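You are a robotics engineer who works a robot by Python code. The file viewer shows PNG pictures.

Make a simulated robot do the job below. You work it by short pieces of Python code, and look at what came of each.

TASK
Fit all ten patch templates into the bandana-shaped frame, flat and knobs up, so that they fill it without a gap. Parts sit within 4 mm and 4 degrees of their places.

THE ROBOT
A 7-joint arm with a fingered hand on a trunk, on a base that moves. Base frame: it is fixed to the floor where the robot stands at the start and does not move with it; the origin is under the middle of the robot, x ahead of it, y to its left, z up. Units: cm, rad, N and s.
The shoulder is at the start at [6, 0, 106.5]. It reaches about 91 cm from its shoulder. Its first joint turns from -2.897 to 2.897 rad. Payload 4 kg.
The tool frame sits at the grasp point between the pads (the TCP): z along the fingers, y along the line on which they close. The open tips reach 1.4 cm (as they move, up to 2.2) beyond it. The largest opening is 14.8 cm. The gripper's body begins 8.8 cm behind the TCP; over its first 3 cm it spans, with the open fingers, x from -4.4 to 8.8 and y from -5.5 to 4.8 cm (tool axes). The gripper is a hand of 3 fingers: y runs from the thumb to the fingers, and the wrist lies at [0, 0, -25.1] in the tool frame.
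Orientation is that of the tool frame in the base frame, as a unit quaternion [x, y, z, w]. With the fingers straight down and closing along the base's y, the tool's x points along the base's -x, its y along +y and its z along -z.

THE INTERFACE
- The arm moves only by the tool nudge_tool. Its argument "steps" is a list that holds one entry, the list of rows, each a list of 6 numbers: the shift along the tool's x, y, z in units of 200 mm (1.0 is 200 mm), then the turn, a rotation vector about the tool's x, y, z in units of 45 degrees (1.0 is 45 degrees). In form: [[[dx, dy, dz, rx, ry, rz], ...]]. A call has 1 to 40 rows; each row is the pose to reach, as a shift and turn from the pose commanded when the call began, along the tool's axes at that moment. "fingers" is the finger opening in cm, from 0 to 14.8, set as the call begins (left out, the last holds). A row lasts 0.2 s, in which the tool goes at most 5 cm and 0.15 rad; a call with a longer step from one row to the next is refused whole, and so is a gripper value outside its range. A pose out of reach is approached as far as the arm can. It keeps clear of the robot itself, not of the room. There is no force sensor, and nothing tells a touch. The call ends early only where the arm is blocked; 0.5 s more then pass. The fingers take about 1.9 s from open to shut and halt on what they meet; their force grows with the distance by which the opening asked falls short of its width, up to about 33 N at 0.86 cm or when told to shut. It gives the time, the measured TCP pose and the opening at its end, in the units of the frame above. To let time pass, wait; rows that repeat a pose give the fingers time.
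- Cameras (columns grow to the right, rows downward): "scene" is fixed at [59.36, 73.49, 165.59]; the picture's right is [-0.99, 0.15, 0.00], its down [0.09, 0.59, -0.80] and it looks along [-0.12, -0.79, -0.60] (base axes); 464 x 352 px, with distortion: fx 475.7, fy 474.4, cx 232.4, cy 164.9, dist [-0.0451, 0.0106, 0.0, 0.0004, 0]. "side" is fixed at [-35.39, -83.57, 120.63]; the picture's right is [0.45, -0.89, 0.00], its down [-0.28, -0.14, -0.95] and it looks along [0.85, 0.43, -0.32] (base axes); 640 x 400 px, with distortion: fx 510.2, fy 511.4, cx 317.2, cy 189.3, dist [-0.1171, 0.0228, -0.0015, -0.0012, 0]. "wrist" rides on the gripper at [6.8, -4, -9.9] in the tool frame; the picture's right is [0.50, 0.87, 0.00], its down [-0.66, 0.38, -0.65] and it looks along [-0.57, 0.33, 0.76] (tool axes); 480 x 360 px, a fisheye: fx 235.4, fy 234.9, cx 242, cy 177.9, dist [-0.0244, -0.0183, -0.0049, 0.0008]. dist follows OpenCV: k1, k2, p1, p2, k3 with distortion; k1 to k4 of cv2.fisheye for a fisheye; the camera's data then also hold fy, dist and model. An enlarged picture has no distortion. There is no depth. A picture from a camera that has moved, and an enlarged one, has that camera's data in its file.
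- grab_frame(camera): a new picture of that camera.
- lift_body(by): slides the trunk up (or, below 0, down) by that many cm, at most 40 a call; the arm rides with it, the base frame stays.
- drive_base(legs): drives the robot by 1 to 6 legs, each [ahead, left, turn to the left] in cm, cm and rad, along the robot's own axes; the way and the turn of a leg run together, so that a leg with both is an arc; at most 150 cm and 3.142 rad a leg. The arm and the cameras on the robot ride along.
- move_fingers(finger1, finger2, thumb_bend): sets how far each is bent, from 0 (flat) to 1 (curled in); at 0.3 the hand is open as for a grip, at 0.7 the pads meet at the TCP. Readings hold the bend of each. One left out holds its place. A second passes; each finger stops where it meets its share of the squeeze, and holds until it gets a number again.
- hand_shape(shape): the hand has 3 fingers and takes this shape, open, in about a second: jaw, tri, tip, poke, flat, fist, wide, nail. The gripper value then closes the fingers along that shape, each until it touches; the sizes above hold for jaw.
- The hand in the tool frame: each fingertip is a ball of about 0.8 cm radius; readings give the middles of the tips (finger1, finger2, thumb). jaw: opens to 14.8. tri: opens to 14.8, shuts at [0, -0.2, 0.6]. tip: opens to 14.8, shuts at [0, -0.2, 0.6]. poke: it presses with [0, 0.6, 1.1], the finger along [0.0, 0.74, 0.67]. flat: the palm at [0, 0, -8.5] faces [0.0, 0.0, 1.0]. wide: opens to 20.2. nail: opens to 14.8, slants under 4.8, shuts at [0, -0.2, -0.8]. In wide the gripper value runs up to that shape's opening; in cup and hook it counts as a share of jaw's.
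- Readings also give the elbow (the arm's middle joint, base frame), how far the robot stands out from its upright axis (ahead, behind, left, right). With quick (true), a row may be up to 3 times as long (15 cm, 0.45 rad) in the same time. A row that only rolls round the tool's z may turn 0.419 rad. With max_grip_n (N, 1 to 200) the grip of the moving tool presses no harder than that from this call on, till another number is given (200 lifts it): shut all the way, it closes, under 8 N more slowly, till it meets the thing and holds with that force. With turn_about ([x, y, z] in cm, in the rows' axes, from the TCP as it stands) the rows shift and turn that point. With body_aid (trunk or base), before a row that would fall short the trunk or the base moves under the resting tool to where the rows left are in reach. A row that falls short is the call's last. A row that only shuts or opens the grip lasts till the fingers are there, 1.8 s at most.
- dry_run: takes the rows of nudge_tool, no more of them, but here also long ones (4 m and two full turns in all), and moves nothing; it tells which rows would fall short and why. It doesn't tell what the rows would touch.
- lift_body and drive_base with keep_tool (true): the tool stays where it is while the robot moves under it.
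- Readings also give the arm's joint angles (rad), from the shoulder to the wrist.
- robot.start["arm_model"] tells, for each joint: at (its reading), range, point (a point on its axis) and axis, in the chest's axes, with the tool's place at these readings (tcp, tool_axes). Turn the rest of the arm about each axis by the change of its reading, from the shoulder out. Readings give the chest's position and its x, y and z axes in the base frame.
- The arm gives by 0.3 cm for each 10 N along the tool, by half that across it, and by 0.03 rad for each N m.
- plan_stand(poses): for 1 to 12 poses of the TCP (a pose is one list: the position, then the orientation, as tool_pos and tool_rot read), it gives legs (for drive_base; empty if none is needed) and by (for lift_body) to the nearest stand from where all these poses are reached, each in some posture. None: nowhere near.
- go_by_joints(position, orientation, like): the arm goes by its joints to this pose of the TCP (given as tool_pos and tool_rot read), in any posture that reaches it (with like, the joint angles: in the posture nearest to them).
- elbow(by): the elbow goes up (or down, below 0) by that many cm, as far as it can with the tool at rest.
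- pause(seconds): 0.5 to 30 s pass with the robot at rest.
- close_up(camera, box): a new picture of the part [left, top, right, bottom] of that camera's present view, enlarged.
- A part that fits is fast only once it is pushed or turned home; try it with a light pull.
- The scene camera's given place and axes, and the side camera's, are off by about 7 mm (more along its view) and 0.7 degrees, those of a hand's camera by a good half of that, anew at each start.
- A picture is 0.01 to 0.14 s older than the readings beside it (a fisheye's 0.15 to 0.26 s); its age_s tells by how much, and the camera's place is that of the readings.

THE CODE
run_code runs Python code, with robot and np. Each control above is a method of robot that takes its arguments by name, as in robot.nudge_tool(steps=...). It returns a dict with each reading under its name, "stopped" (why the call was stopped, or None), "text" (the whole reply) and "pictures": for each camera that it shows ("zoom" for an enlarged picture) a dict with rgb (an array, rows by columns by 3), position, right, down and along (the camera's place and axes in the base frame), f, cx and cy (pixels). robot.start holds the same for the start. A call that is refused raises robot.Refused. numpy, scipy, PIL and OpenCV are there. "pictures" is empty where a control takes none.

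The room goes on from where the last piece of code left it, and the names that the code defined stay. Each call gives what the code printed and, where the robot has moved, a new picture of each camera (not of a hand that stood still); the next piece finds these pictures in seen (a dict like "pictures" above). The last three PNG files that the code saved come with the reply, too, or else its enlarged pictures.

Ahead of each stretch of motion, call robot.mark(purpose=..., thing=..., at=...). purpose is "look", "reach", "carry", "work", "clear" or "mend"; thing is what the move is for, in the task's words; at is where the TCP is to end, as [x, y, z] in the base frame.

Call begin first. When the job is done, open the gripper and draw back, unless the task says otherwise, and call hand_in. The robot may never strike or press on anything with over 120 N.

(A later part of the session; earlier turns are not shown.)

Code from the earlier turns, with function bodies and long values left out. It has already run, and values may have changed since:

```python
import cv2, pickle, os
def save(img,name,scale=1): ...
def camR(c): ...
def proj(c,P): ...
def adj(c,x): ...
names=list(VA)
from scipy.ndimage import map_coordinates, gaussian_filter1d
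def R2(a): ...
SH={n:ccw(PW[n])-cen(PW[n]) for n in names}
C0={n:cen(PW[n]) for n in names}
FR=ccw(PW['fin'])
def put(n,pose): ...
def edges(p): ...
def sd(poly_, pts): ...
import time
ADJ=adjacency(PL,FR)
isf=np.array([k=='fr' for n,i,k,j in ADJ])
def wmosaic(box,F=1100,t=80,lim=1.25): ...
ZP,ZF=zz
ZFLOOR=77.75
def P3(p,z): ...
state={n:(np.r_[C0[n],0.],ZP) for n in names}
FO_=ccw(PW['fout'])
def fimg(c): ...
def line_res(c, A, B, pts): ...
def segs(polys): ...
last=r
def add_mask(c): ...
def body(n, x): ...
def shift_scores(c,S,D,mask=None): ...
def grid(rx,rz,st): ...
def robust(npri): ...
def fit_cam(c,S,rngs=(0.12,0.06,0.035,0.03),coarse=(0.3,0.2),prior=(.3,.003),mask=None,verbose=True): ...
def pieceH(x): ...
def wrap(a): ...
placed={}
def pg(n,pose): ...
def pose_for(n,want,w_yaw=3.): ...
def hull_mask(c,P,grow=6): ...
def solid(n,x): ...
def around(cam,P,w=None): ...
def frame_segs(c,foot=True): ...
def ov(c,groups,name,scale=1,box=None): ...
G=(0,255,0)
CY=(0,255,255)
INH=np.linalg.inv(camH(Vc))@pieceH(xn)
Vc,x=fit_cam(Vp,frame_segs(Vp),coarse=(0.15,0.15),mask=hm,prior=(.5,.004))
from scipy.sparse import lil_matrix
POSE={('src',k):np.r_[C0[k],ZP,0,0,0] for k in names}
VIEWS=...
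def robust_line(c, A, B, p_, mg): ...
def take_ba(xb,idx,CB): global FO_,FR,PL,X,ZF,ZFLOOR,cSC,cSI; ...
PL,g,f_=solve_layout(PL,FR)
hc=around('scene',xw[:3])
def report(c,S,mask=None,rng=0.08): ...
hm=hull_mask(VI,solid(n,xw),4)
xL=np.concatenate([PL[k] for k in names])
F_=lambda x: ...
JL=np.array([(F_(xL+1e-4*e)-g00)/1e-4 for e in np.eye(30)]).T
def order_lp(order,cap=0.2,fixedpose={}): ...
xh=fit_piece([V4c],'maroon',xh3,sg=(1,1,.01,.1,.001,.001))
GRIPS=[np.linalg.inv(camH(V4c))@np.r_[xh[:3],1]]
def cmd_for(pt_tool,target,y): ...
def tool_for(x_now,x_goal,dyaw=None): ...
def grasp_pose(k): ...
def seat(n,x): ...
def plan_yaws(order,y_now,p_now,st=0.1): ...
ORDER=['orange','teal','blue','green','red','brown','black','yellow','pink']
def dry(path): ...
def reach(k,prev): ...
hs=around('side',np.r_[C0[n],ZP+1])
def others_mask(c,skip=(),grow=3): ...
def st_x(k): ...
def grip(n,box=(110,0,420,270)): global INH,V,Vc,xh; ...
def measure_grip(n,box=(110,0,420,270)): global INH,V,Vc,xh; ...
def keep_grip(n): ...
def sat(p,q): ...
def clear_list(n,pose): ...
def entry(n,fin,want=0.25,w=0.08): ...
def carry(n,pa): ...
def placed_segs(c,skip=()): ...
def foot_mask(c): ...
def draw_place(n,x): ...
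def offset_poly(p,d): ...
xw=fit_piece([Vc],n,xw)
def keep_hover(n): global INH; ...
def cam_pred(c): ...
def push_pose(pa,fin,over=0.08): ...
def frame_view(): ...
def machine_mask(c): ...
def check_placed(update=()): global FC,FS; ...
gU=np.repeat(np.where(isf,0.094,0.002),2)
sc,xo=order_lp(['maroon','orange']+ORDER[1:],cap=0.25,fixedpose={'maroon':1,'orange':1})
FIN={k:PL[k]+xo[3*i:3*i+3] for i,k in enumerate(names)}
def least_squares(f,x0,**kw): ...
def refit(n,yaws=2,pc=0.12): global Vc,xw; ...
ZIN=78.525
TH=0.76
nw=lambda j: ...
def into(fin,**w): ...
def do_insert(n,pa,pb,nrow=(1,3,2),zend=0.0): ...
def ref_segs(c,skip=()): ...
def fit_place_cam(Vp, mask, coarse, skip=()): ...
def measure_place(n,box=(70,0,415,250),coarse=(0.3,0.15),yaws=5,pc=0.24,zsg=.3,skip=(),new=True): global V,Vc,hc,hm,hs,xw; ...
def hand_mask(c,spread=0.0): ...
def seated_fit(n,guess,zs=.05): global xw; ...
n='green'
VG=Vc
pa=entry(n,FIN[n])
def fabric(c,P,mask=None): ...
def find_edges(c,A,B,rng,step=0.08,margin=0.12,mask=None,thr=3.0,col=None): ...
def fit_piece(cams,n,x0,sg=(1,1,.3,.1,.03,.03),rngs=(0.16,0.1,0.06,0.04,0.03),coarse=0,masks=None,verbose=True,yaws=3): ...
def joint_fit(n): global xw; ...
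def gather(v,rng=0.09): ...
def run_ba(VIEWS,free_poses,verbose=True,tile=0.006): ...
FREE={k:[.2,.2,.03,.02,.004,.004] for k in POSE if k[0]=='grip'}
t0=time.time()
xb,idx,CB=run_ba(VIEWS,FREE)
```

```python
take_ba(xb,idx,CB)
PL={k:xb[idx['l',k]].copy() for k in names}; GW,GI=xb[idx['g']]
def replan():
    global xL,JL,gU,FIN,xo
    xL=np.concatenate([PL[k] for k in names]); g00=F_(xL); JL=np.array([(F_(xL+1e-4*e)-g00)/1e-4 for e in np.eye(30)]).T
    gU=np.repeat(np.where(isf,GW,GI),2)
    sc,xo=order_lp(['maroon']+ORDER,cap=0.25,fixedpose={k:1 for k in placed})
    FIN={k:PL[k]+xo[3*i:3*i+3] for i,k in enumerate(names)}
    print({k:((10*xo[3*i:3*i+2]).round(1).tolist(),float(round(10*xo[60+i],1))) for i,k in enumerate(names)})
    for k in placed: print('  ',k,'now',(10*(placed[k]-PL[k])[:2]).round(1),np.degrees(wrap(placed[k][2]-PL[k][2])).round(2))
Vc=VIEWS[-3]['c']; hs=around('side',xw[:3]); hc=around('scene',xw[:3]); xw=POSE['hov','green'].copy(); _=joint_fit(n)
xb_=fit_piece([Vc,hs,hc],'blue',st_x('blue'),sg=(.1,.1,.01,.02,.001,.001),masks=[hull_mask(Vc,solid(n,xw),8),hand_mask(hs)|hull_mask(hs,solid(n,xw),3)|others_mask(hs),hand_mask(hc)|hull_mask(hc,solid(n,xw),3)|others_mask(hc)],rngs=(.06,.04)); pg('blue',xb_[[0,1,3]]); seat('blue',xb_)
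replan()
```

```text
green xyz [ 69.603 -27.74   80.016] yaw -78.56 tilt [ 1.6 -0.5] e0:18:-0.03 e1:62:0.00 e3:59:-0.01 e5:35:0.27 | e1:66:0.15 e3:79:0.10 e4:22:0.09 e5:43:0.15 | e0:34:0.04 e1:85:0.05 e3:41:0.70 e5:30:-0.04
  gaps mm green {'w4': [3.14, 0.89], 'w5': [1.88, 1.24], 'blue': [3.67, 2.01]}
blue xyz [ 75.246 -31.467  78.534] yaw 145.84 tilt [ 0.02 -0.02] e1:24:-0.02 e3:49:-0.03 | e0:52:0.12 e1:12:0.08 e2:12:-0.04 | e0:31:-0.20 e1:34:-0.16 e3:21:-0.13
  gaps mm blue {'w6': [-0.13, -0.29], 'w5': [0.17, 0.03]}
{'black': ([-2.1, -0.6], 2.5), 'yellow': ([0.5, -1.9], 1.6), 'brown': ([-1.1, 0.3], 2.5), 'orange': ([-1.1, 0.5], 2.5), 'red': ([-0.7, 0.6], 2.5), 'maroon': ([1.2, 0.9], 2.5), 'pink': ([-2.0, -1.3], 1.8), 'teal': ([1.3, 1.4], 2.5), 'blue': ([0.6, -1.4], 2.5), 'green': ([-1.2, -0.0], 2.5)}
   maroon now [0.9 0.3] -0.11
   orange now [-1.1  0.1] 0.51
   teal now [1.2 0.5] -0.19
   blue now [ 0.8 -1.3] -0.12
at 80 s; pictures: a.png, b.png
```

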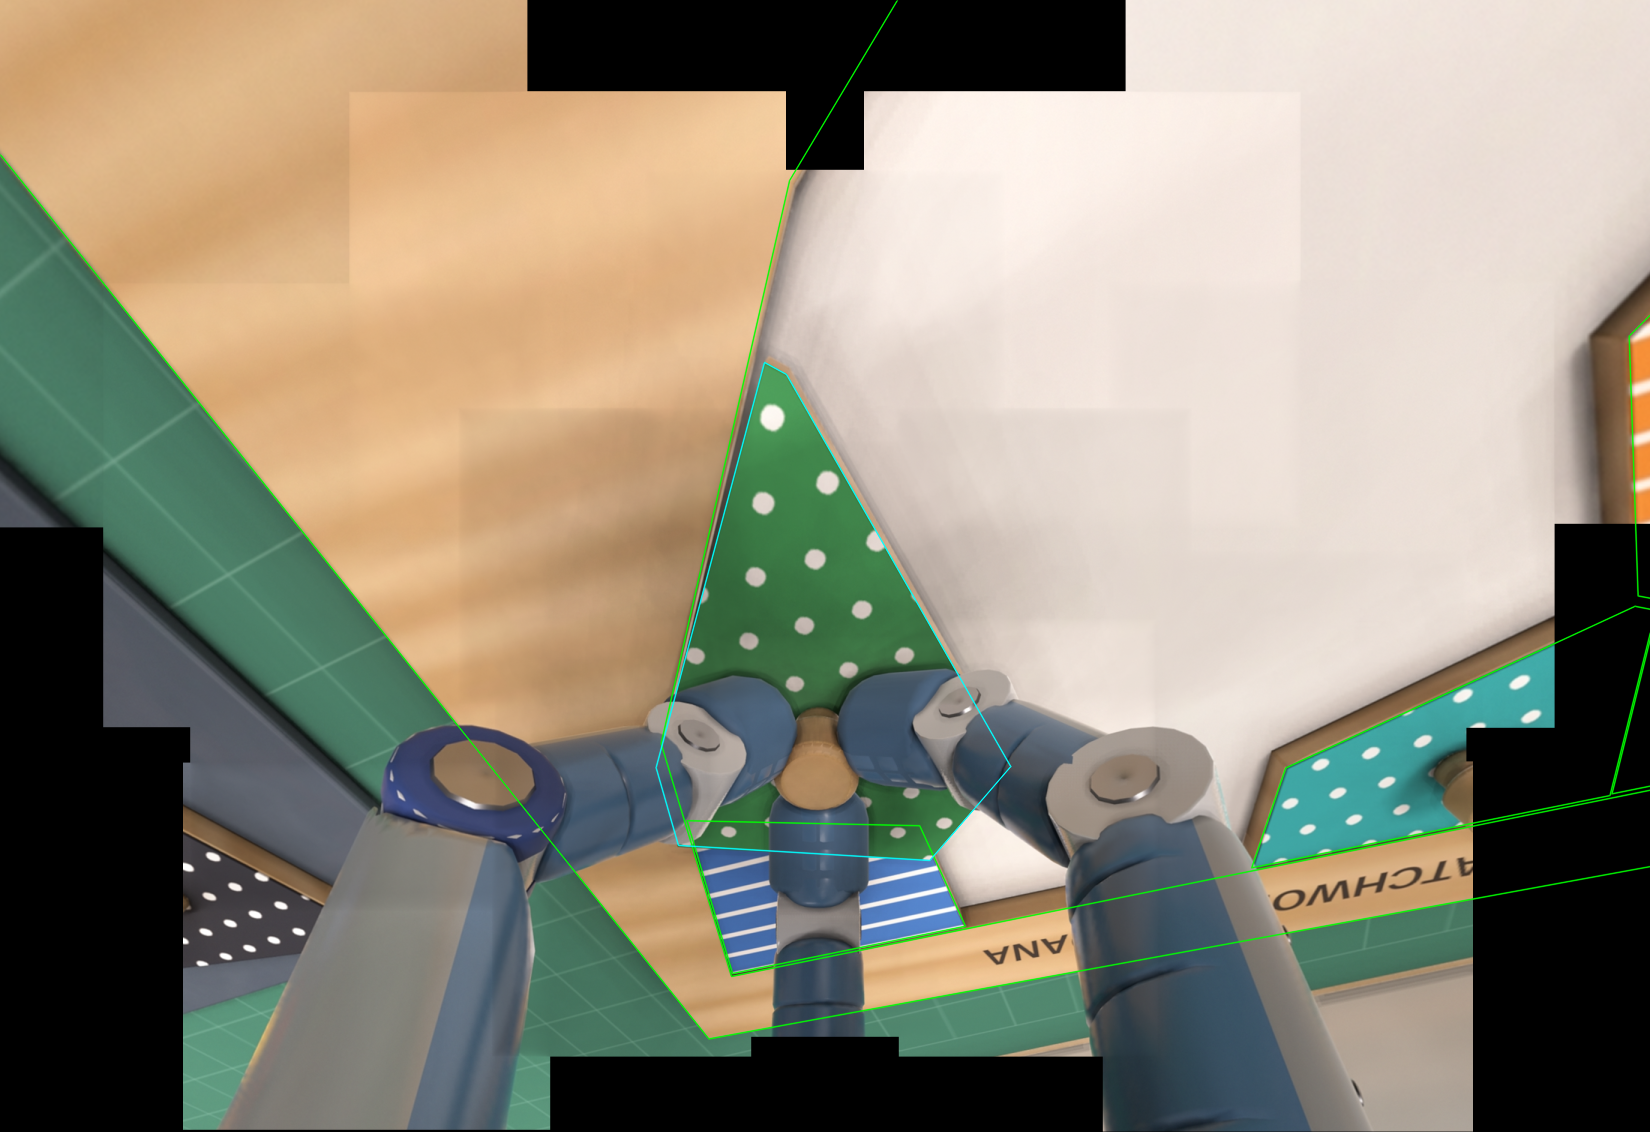

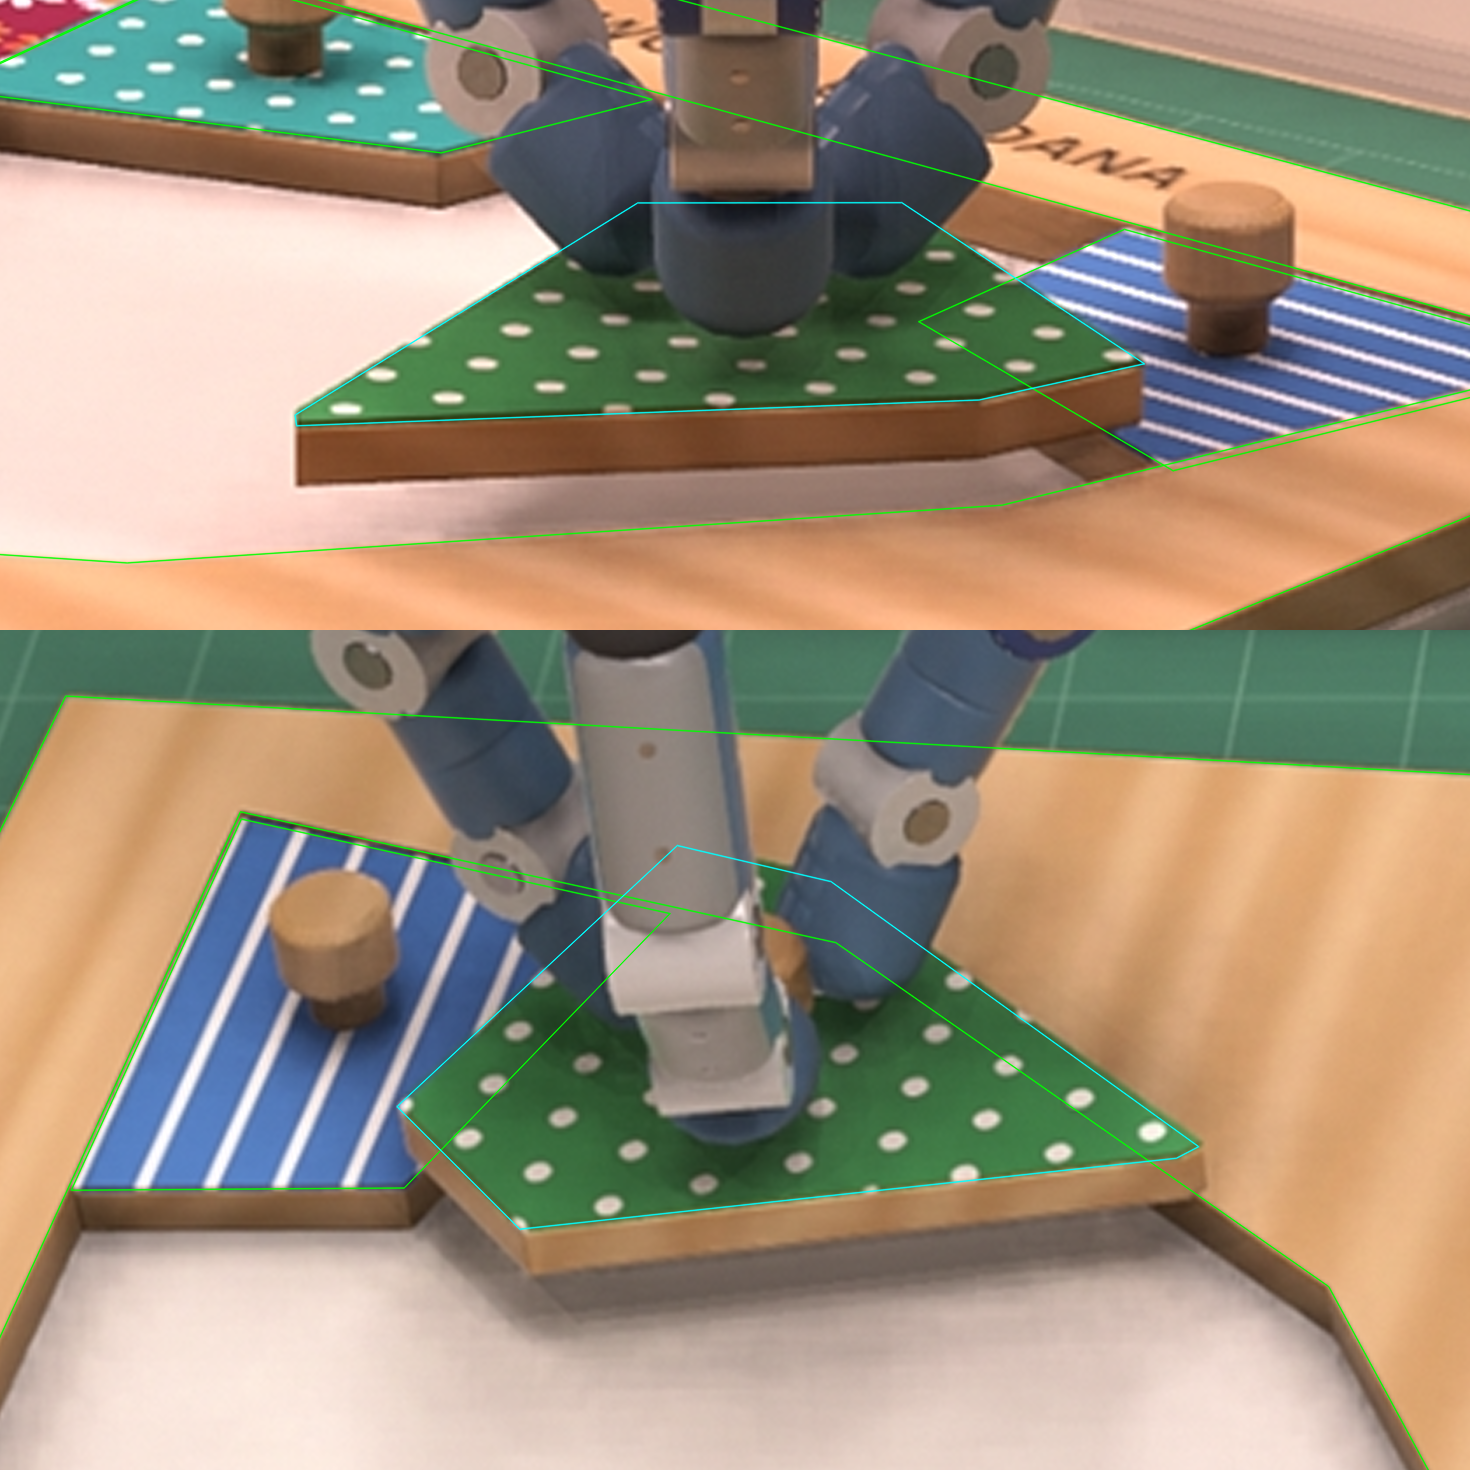

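```python
report(Vc,frame_segs(Vc)+placed_segs(Vc),hm,rng=0.1)
def closeov(c,P,groups,w=220,s=3.4):
    u=proj(c,P)[0]; im=ov(c,groups,None,s,box=(u[0]-w/2,u[1]-w/2,u[0]+w/2,u[1]+w/2)); o=np.zeros((int(w*s),int(w*s),3),np.uint8); im=im[:o.shape[0],:o.shape[1]]; o[:im.shape[0],:im.shape[1]]=im; return o
gs=[(segs([body('green',POSE['src','green'])]),CY)]
T_=[closeov(VIEWS[0]['c'],np.r_[C0['green'],ZP],gs),closeov(VIEWS[2]['c'],np.r_[C0['green'],ZP],gs),
    closeov(Vc,body(n,xw)[2],[(frame_segs(Vc),G),(segs([body(n,xw)]),CY)]),closeov(Vc,np.r_[FR[4],ZF],[(frame_segs(Vc),G)])]
save(np.vstack([np.hstack(T_[:2]),np.hstack(T_[2:])]),'a.png')
```

```text
[ 62.5 -23.7  78.6] [ 68.7 -31.7  78.6] 25 [-0.92 -0.87 -0.81]
   [ 68.7 -31.7  78.6] [ 76.8 -35.8  78.6] 62 [-0.04  0.01  0.04]
   [ 76.8 -35.8  78.6] [84.4 -6.4 78.6] 141 [-0.69 -0.08  0.  ]
   [ 54.1 -32.3  78.6] [ 79.3 -38.8  78.6] 224 [-0.01 -0.03 -0.02]
   [ 79.3 -38.8  78.6] [88.  -5.  78.6] 160 [-0.   -0.03 -0.01]
   [ 68.7 -31.7  77.7] [ 76.8 -35.8  77.7] 14 [0.61 0.71 0.48]
   [ 76.8 -35.8  77.7] [84.4 -6.4 77.7] 107 [-0.66  0.02 -0.13]
   [ 71.3 -13.3  78.5] [ 76.7 -12.6  78.5] 44 [-0.19 -0.19 -0.1 ]
   [ 80.7 -20.6  78.5] [ 82.8 -12.6  78.5] 60 [0.82 0.79 0.78]
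   [ 77.  -12.7  78.5] [ 77.5 -19.3  78.5] 64 [0.18 0.16 0.13]
   [ 77.5 -19.3  78.5] [ 80.7 -20.6  78.5] 41 [-0.07 -0.07 -0.08]
   [ 76.8 -35.8  78.5] [ 78.7 -28.4  78.5] 47 [ 0.05 -0.02 -0.06]
   [ 78.7 -28.4  78.5] [ 74.4 -27.8  78.5] 32 [-0.1  -0.04 -0.04]
   [ 71.  -32.8  78.5] [ 76.8 -35.8  78.5] 61 [0.44 0.45 0.45]
at 80 s; pictures: a.png
```

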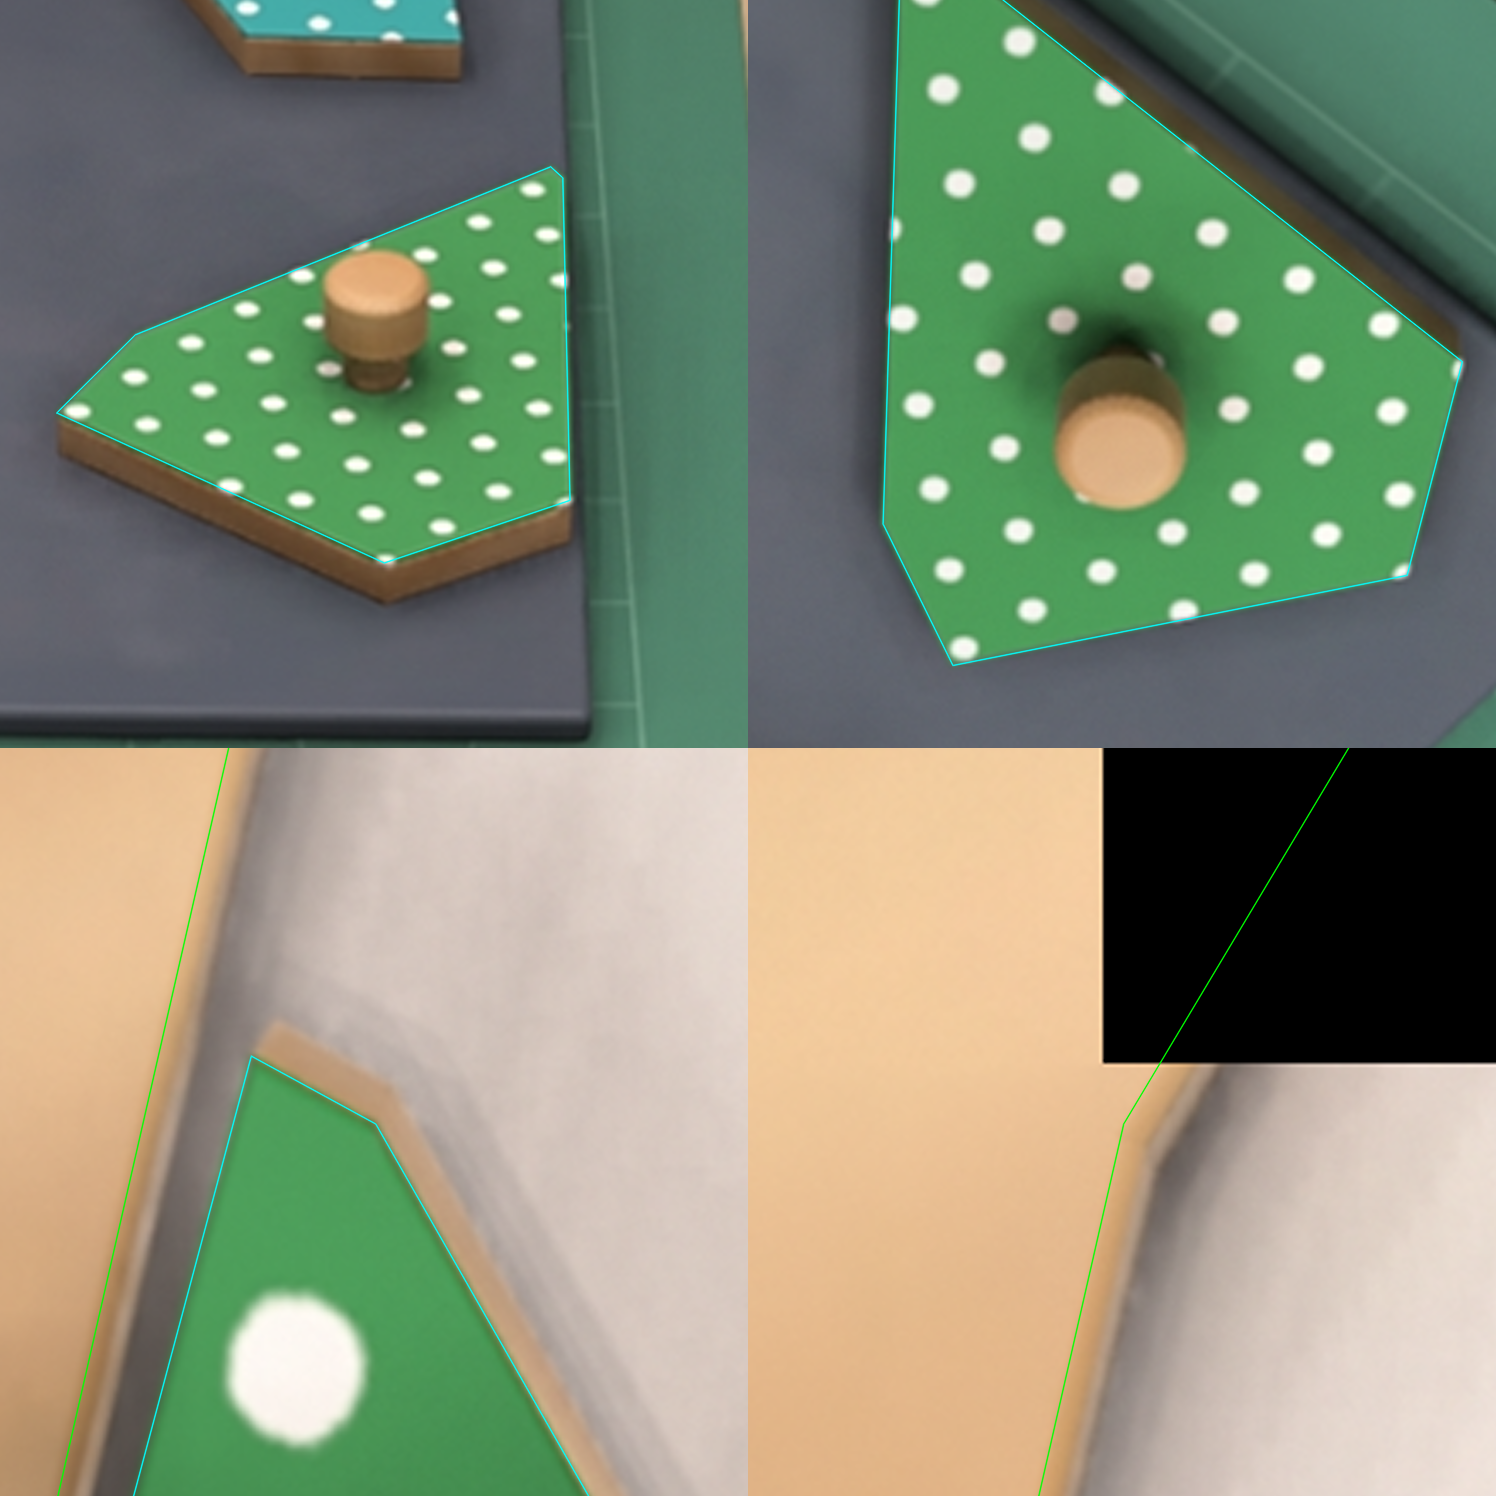

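```python
def foot_parts(c):
    S=[]; Q=[put(k,placed[k]) for k in placed]
    for A,B in frame_segs(c)[11:]:
        ts=np.linspace(0,1,41); P=A+ts[:,None]*(B-A); free=np.ones(41,bool)
        for q in Q: free&=sd(q,P[:,:2])>1.2
        i=0
        while i<41:
            if free[i]:
                j=i
                while j<40 and free[j+1]: j+=1
                if j>i+1: S.append((P[i],P[j]))
                i=j
            i+=1
    return S
def behind_rim(c,P):
    # is this edge of a seated patch hidden by the frame's rim?
    m=P.mean(0); d=c['position']-m; q=m+d*(ZF-m[2])/d[2]; return sd(FR,q[None,:2])[0]>-0.02
def full_fit(n,free=(),seated=False,rngs=(.14,.09,.06,.045,.035),verbose=True):
    global Vc,xw
    cams=[Vc,hs,hc]; held=lambda c,g:hull_mask(c,solid(n,xw),g)
    base=[others_mask(Vc,[n]),hand_mask(hs)|others_mask(hs,[n]),hand_mask(hc)|machine_mask(hc)|others_mask(hc,[n])]
    mk_ref=[base[0]|held(Vc,2 if seated else 8),base[1]|held(hs,2),base[2]|held(hc,2)]
    ks=list(placed); x0=np.r_[np.zeros(6),xw,np.concatenate([placed[k] for k in ks])]
    if seated: x0[8]=ZIN+0.02; x0[10:12]=0
    sg=np.r_[[.15]*3,[.003]*3,.3,.3,.06 if seated else .3,.1,[.004 if seated else .05]*2,np.concatenate([[.1,.1,.02] if k in free else [.02,.02,.004] for k in ks])]
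    def bodies(x):
        o={n:body(n,x[6:12])}
        for i,k in enumerate(ks): p=x[12+3*i:15+3*i]; o[k]=P3(put(k,p),ZIN)
        return o
    x=x0.copy(); Bd=bodies(x)
    cols={(ci,k):fabric(c,Bd[k],base[ci] if k==n else mk_ref[ci]) for ci,c in enumerate(cams) for k in Bd}
    for rng in rngs:
        C=[adj(Vc,x[:6]),hs,hc]; Bd=bodies(x); E=[]
        for A,B in frame_segs(C[0],False)+foot_parts(C[0]):
            p_,mg=find_edges(C[0],A,B,min(rng,.06),step=.12,mask=mk_ref[0]|foot_mask(C[0]))
            if len(p_)>3: E.append((0,None,(A,B),p_,mg))
        for (ci,k),col in cols.items():
            if col is None: continue
            for i,(A,B) in enumerate(segs([Bd[k]])):
                if (k!=n or seated) and behind_rim(C[ci],np.array([A,B])): continue
                p_,mg=find_edges(C[ci],A,B,rng if k==n or k in free else min(rng,.08),step=.1,mask=base[ci] if k==n else mk_ref[ci],col=col)
                if len(p_)>3: E.append((ci,k,i,p_,mg))
        sc_=max(0.015,rng/4)
        def parts(x):
            C=[adj(Vc,x[:6]),hs,hc]; Bd=bodies(x)
            return [line_res(C[ci],*(i if k is None else (Bd[k][i],Bd[k][(i+1)%len(Bd[k])])),p_)/mg for ci,k,i,p_,mg in E]
        wts=np.concatenate([np.full(len(e[3]),min(1,np.sqrt(12/len(e[3])))) for e in E]); scl=np.concatenate([np.full(len(e[3]),sc_*(1 if e[0]==0 else 1.3)) for e in E])
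        for it in range(4):
            r=np.concatenate(parts(x))/scl; J=np.array([(np.concatenate(parts(x+1e-3*sg*e))/scl-r)/1e-3 for e in np.eye(len(x))]).T
            w=wts/np.sqrt(1+r**2); A_=np.r_[J*w[:,None],np.eye(len(x))*2]; x=x-sg*np.linalg.lstsq(A_,np.r_[r*w,2*(x-x0)/sg],rcond=None)[0]
    R_=parts(x); Vc=adj(Vc,x[:6]); xw=x[6:12].copy()
    print('cam',x[:3].round(3),np.degrees(x[3:6]).round(2),'|',n,xw[:3].round(3),'yaw',np.degrees(xw[3]).round(2),'tilt',np.degrees(xw[4:]).round(2))
    if verbose:
        for ci in range(3):
            print('  ','wsc'[ci],' '.join('%s%s:%d:%.2f'%(k[:3] if k else 'F',i if k else '',len(p_),10*np.median(r_)) for (c_,k,i,p_,mg),r_ in zip(E,R_) if c_==ci and (k==n or abs(np.median(r_))>0.015)))
    for i,k in enumerate(ks):
        p=x[12+3*i:15+3*i]; d=p-placed[k]
        if np.abs(d[:2]).max()>0.02: print('   ',k,'moved mm',(10*d[:2]).round(2),np.degrees(d[2]).round(2))
        placed[k]=p.copy(); state[k]=(placed[k],ZIN)
    pg(n,xw[[0,1,3]]); draw_place(n,xw)
ZIN=78.53
full_fit(n,free=list(placed))
```

```text
cam [0.001 0.001 0.009] [ 0.02  0.02 -0.01] | green [ 69.603 -27.74   80.016] yaw -78.57 tilt [ 1.62 -0.47]
   w gre0:14:-0.02 gre1:49:0.03 gre3:48:-0.00 gre5:28:0.27
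   s gre1:53:0.14 gre3:65:0.10 gre4:17:0.08 gre5:37:0.16 mar3:14:0.50 tea1:38:0.31 tea3:56:-0.25 blu0:43:0.63 blu2:10:-0.59
   c gre0:27:0.05 gre1:69:0.06 gre3:38:0.70 gre5:25:-0.02 blu1:26:-0.16 blu3:16:0.61
    maroon moved mm [0.04 0.58] -0.27
    orange moved mm [0.51 0.37] 0.01
    blue moved mm [-1.2   0.08] 0.12
  gaps mm green {'w4': [3.15, 0.88], 'w5': [1.87, 1.24], 'blue': [2.94, 1.22]}
at 80 s; pictures: a.png, b.png
```

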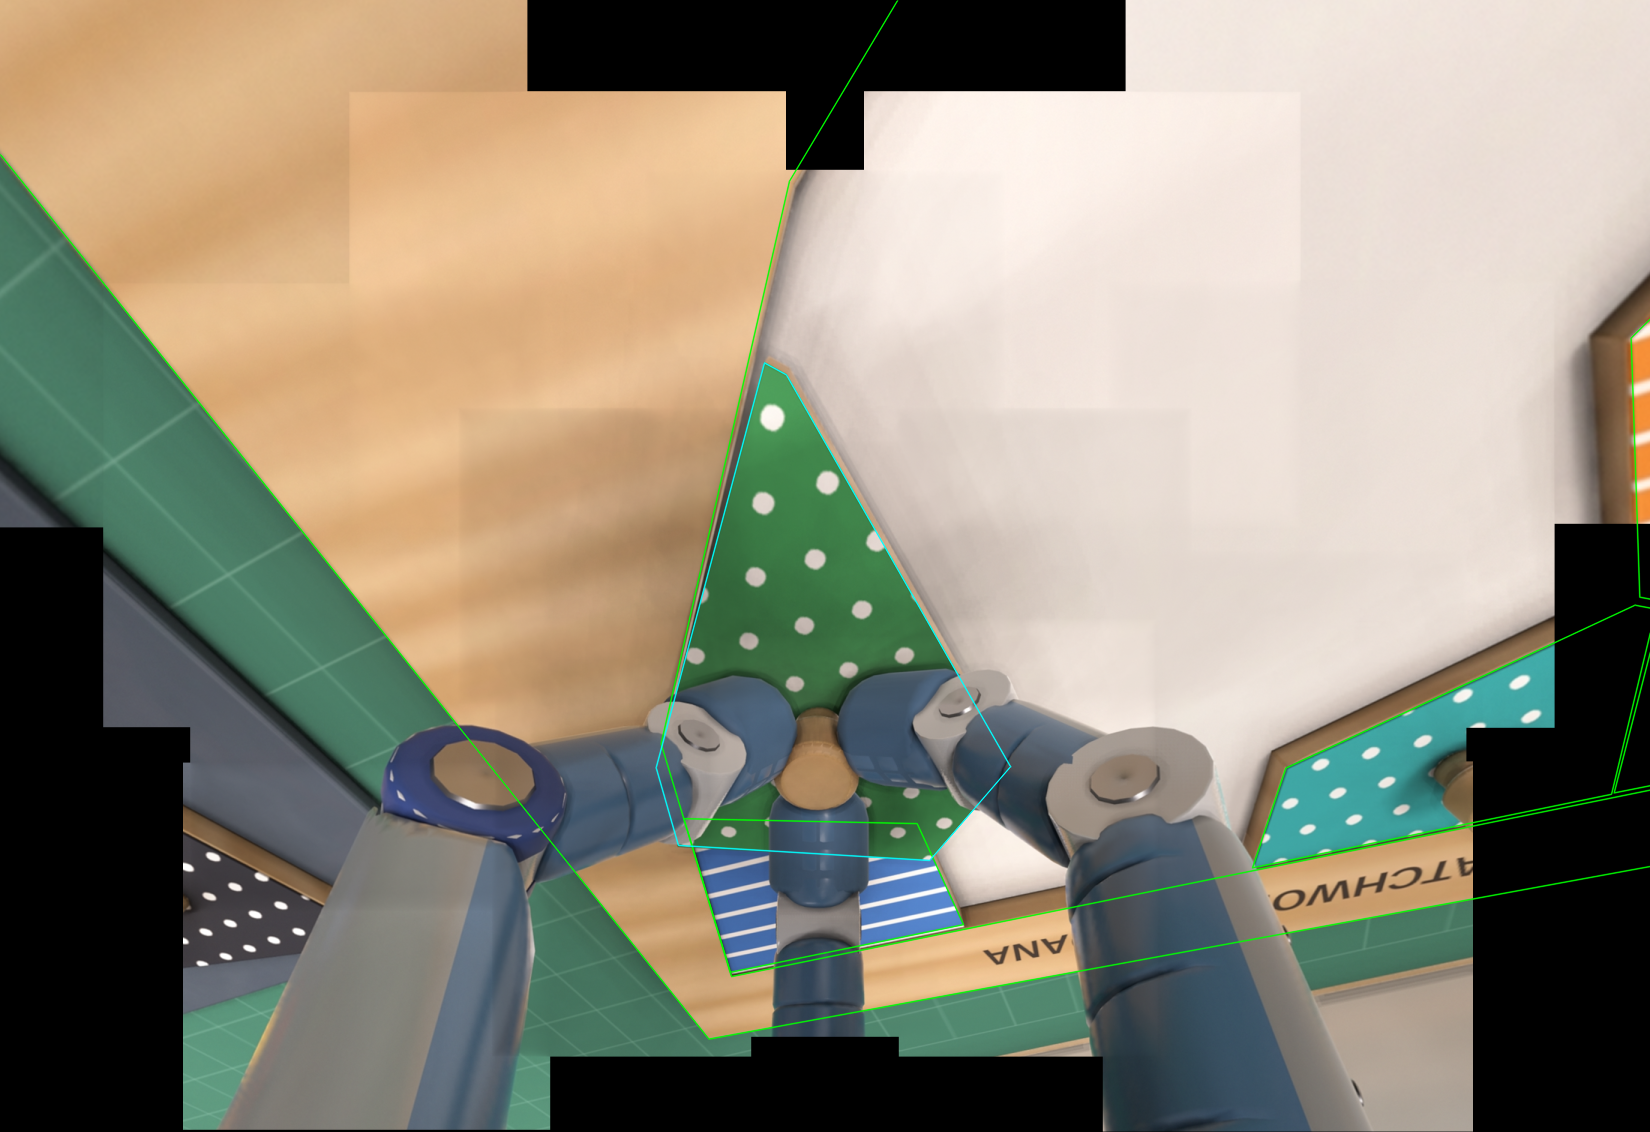

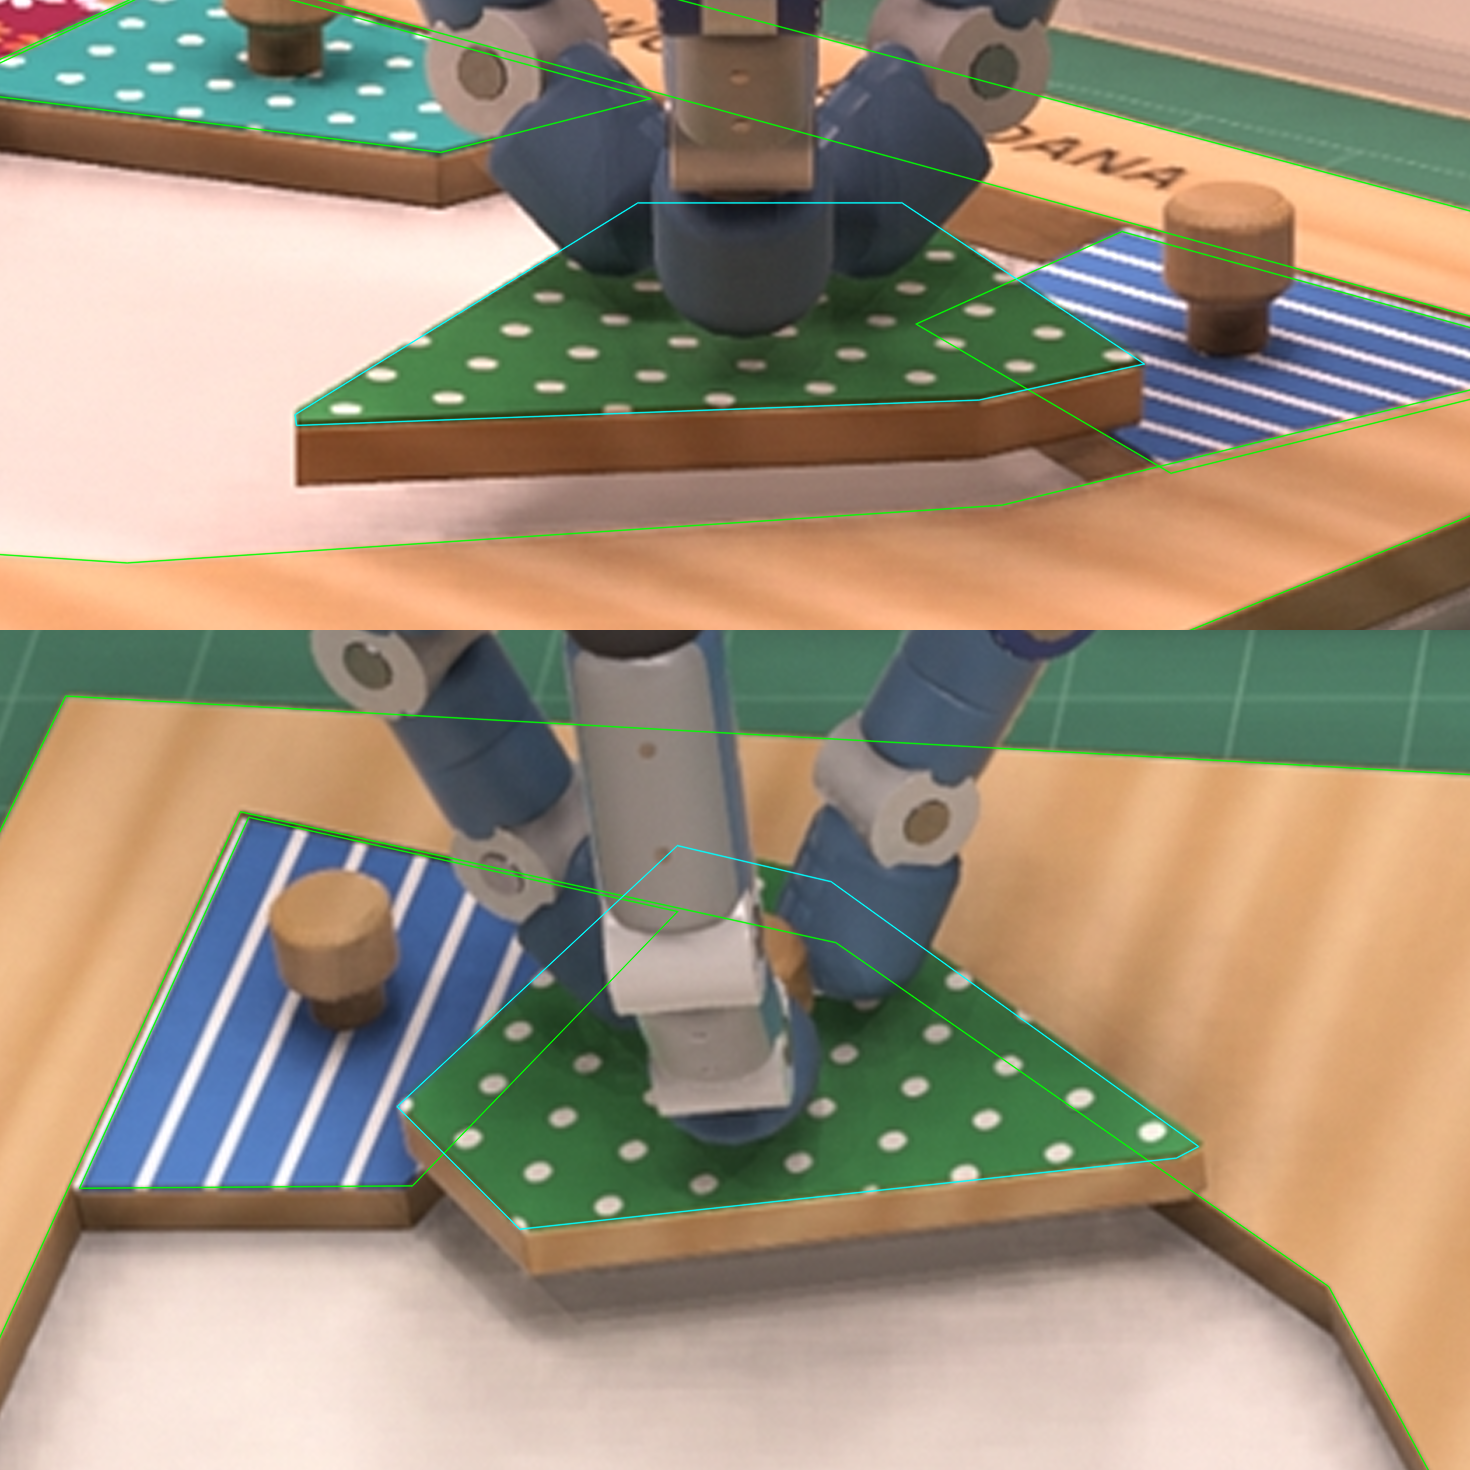

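```python
seat('blue',np.r_[pose_for('blue',{'w6':0.0,'w5':0.0})[:2],0,PL['blue'][2]])
Vw=add_mask(wmosaic((20,0,465,250),lim=1.6,F=1000)); Vw.update({k:Vc[k] for k in ('position','right','down','along')})
mk=hull_mask(Vw,solid(n,xw),10)|others_mask(Vw,[n])|foot_mask(Vw)
report(Vw,frame_segs(Vw,False)+foot_parts(Vw),mk,rng=0.15)
Vw2,x=fit_cam(Vw,frame_segs(Vw,False)+foot_parts(Vw),rngs=(.15,.12,.1,.06,.04),coarse=0,mask=mk,prior=(.2,.003))
report(Vw2,frame_segs(Vw2,False)+foot_parts(Vw2),mk,rng=0.12)
_=ov(Vw2,[(frame_segs(Vw2,False)+foot_parts(Vw2),G),(placed_segs(Vw2),CY)],'a.png',0.5)
```

```text
[ 60.2 -15.8  78.6] [ 62.5 -23.7  78.6] 16 [-0.69 -0.72 -1.07]
   [ 62.5 -23.7  78.6] [ 68.7 -31.7  78.6] 65 [-0.88 -0.94 -0.86]
   [ 68.7 -31.7  78.6] [ 76.8 -35.8  78.6] 68 [-0.    0.04  0.07]
   [ 76.8 -35.8  78.6] [84.4 -6.4 78.6] 217 [-0.75 -0.05 -0.01]
   [62.9  1.5 78.6] [ 54.1 -32.3  78.6] 30 [-0.27 -0.25 -0.24]
   [ 54.1 -32.3  78.6] [ 79.3 -38.8  78.6] 253 [ 0.   -0.02 -0.07]
   [ 79.3 -38.8  78.6] [88.  -5.  78.6] 274 [-0.07 -0.04 -0.  ]
   [ 79.1 -27.   77.7] [ 80.4 -21.8  77.7] 15 [-0.  0.  0.]
cam corr [-0.024  0.027  0.015] [-0.03 -0.03  0.01] n 940 med mm 0.018 inl 0.93
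   [ 60.2 -15.8  78.6] [ 62.5 -23.7  78.6] 17 [-0.54 -0.6  -0.93]
   [ 62.5 -23.7  78.6] [ 68.7 -31.7  78.6] 64 [-0.84 -0.92 -0.84]
   [ 68.7 -31.7  78.6] [ 76.8 -35.8  78.6] 68 [-0.02  0.03  0.06]
   [ 76.8 -35.8  78.6] [84.4 -6.4 78.6] 220 [-0.7  -0.05 -0.03]
   [62.9  1.5 78.6] [ 54.1 -32.3  78.6] 31 [-0.01  0.01  0.02]
   [ 54.1 -32.3  78.6] [ 79.3 -38.8  78.6] 253 [ 0.01  0.   -0.01]
   [ 79.3 -38.8  78.6] [88.  -5.  78.6] 276 [0.03 0.01 0.01]
   [ 79.1 -27.   77.7] [ 80.4 -21.8  77.7] 16 [0.04 0.04 0.03]
at 80 s; pictures: a.png
```

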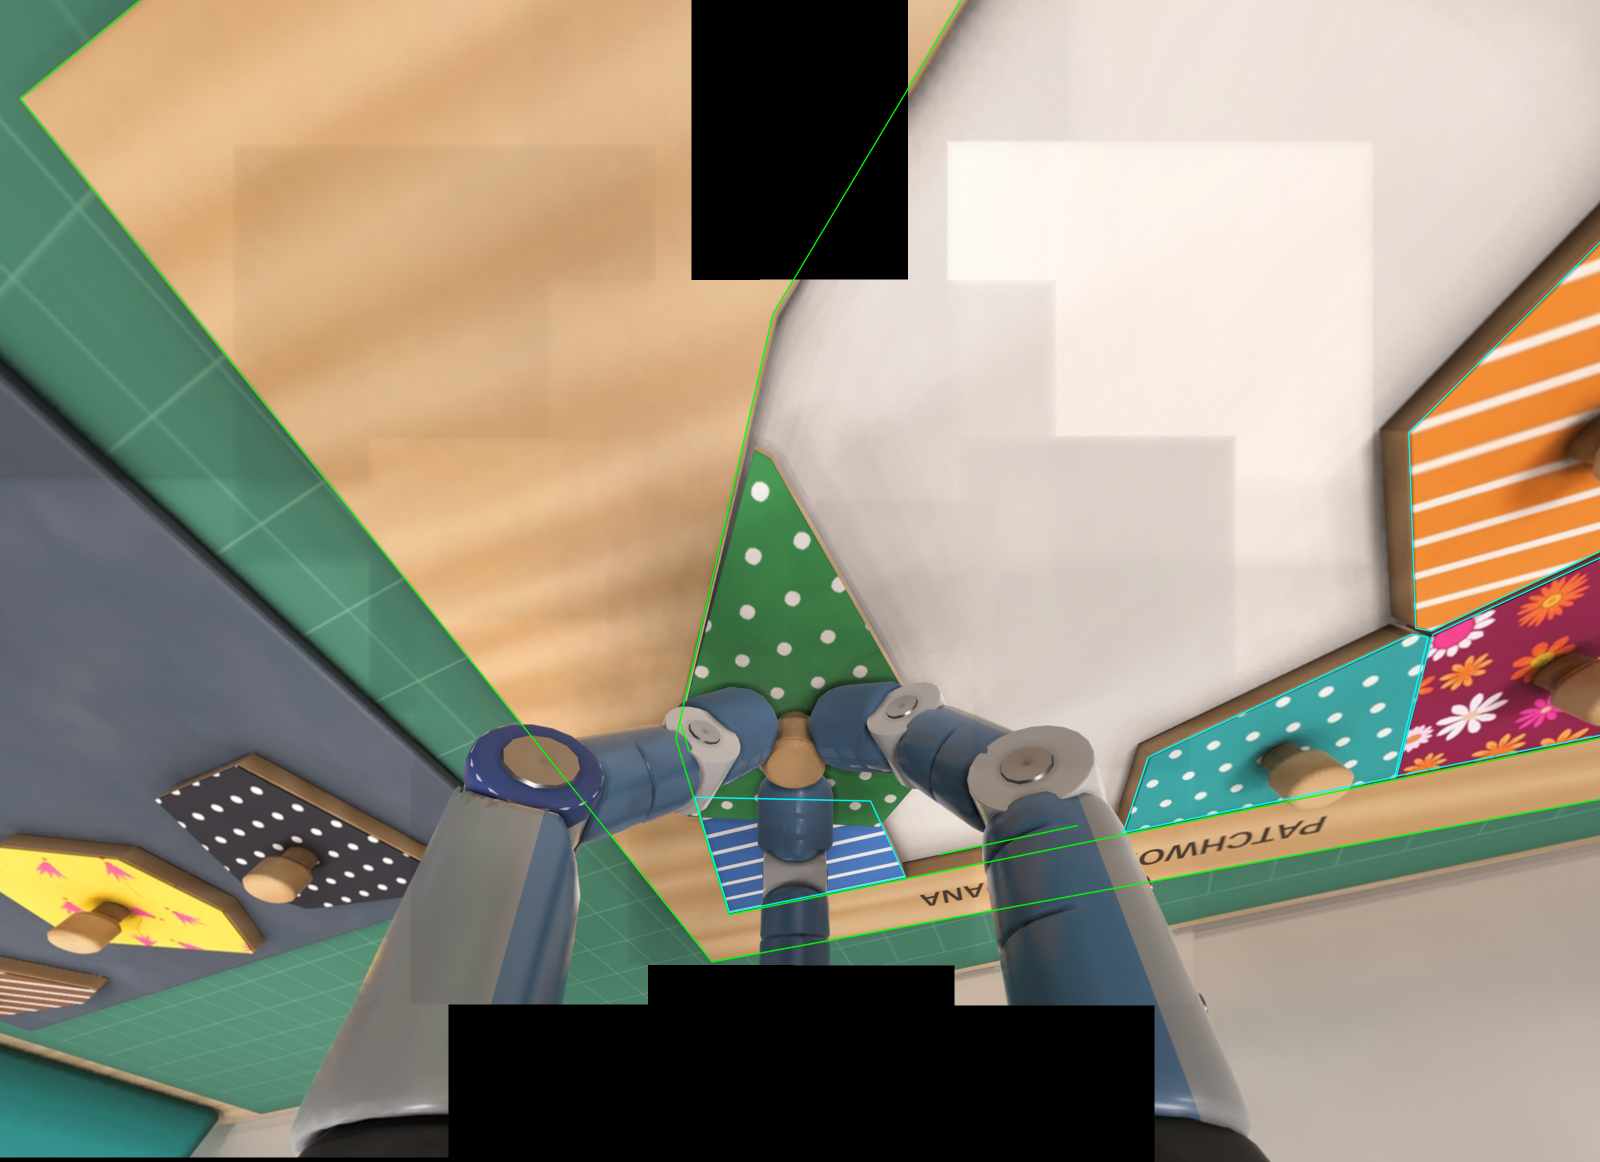

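```python
Vc.update({k:Vw2[k] for k in ('position','right','down','along')})
_=joint_fit(n)
b=body(n,xw); gs=[(segs([b]),CY)]
for c,nm in ((Vc,'w'),(hs,'s'),(hc,'c')):
    for i in (1,3):
        p_,mg=find_edges(c,b[i],b[i+1],0.15,mask=None if c is Vc else hand_mask(c),col=fabric(c,b)); r_=10*line_res(c,b[i],b[i+1],p_)/mg; print(nm,i,len(r_),r_[::max(1,len(r_)//12)].round(2))
mid=0.7*b[3]+0.3*b[4]
T_=[closeov(hc,mid,gs,110,6.8),closeov(hc,mid,[],110,6.8),closeov(hs,mid,gs,110,6.8),closeov(Vc,mid,gs,330,2.267)]
T_=[t[:747,:747] for t in T_]
save(np.vstack([np.hstack(T_[:2]),np.hstack(T_[2:])]),'a.png')
```

```text
green xyz [ 69.589 -27.722  80.02 ] yaw -78.54 tilt [ 1.59 -0.65] e0:18:-0.01 e1:62:0.05 e3:60:0.02 e5:34:0.29 | e1:66:0.04 e3:79:0.07 e4:22:0.18 e5:43:0.16 | e0:34:0.13 e1:85:-0.06 e3:34:0.71 e5:29:0.03
  gaps mm green {'w4': [3.12, 0.9], 'w5': [1.98, 1.35], 'blue': [4.0, 2.31]}
w 1 62 [0.04 0.04 0.04 0.03 0.04 0.05 0.05 0.04 0.05 0.05 0.04 0.06 0.07]
w 3 63 [ 0.05  0.05 -0.01  0.    0.01  0.01  0.02  0.01  0.05 -1.    0.44  0.35
  0.21]
s 1 72 [-0.17 -0.09 -0.07 -0.    0.02  0.04  0.13 -1.09  0.2   0.3   0.33  0.37]
s 3 83 [ 0.06  0.07  0.13 -0.76  0.15  0.05  0.08  0.03  0.06  0.    0.04  0.07
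  0.07  0.1 ]
c 1 86 [ 0.19  0.22  0.16  0.03  0.01  0.   -0.04 -0.72 -0.12 -0.15 -0.22 -0.31
 -0.22]
c 3 57 [ 0.77  0.83  0.77  0.79  0.79  0.74  0.74  0.77  0.74  0.66 -0.09  0.71
  0.71 -0.94  0.69]
at 80 s; pictures: b.png, a.png
```

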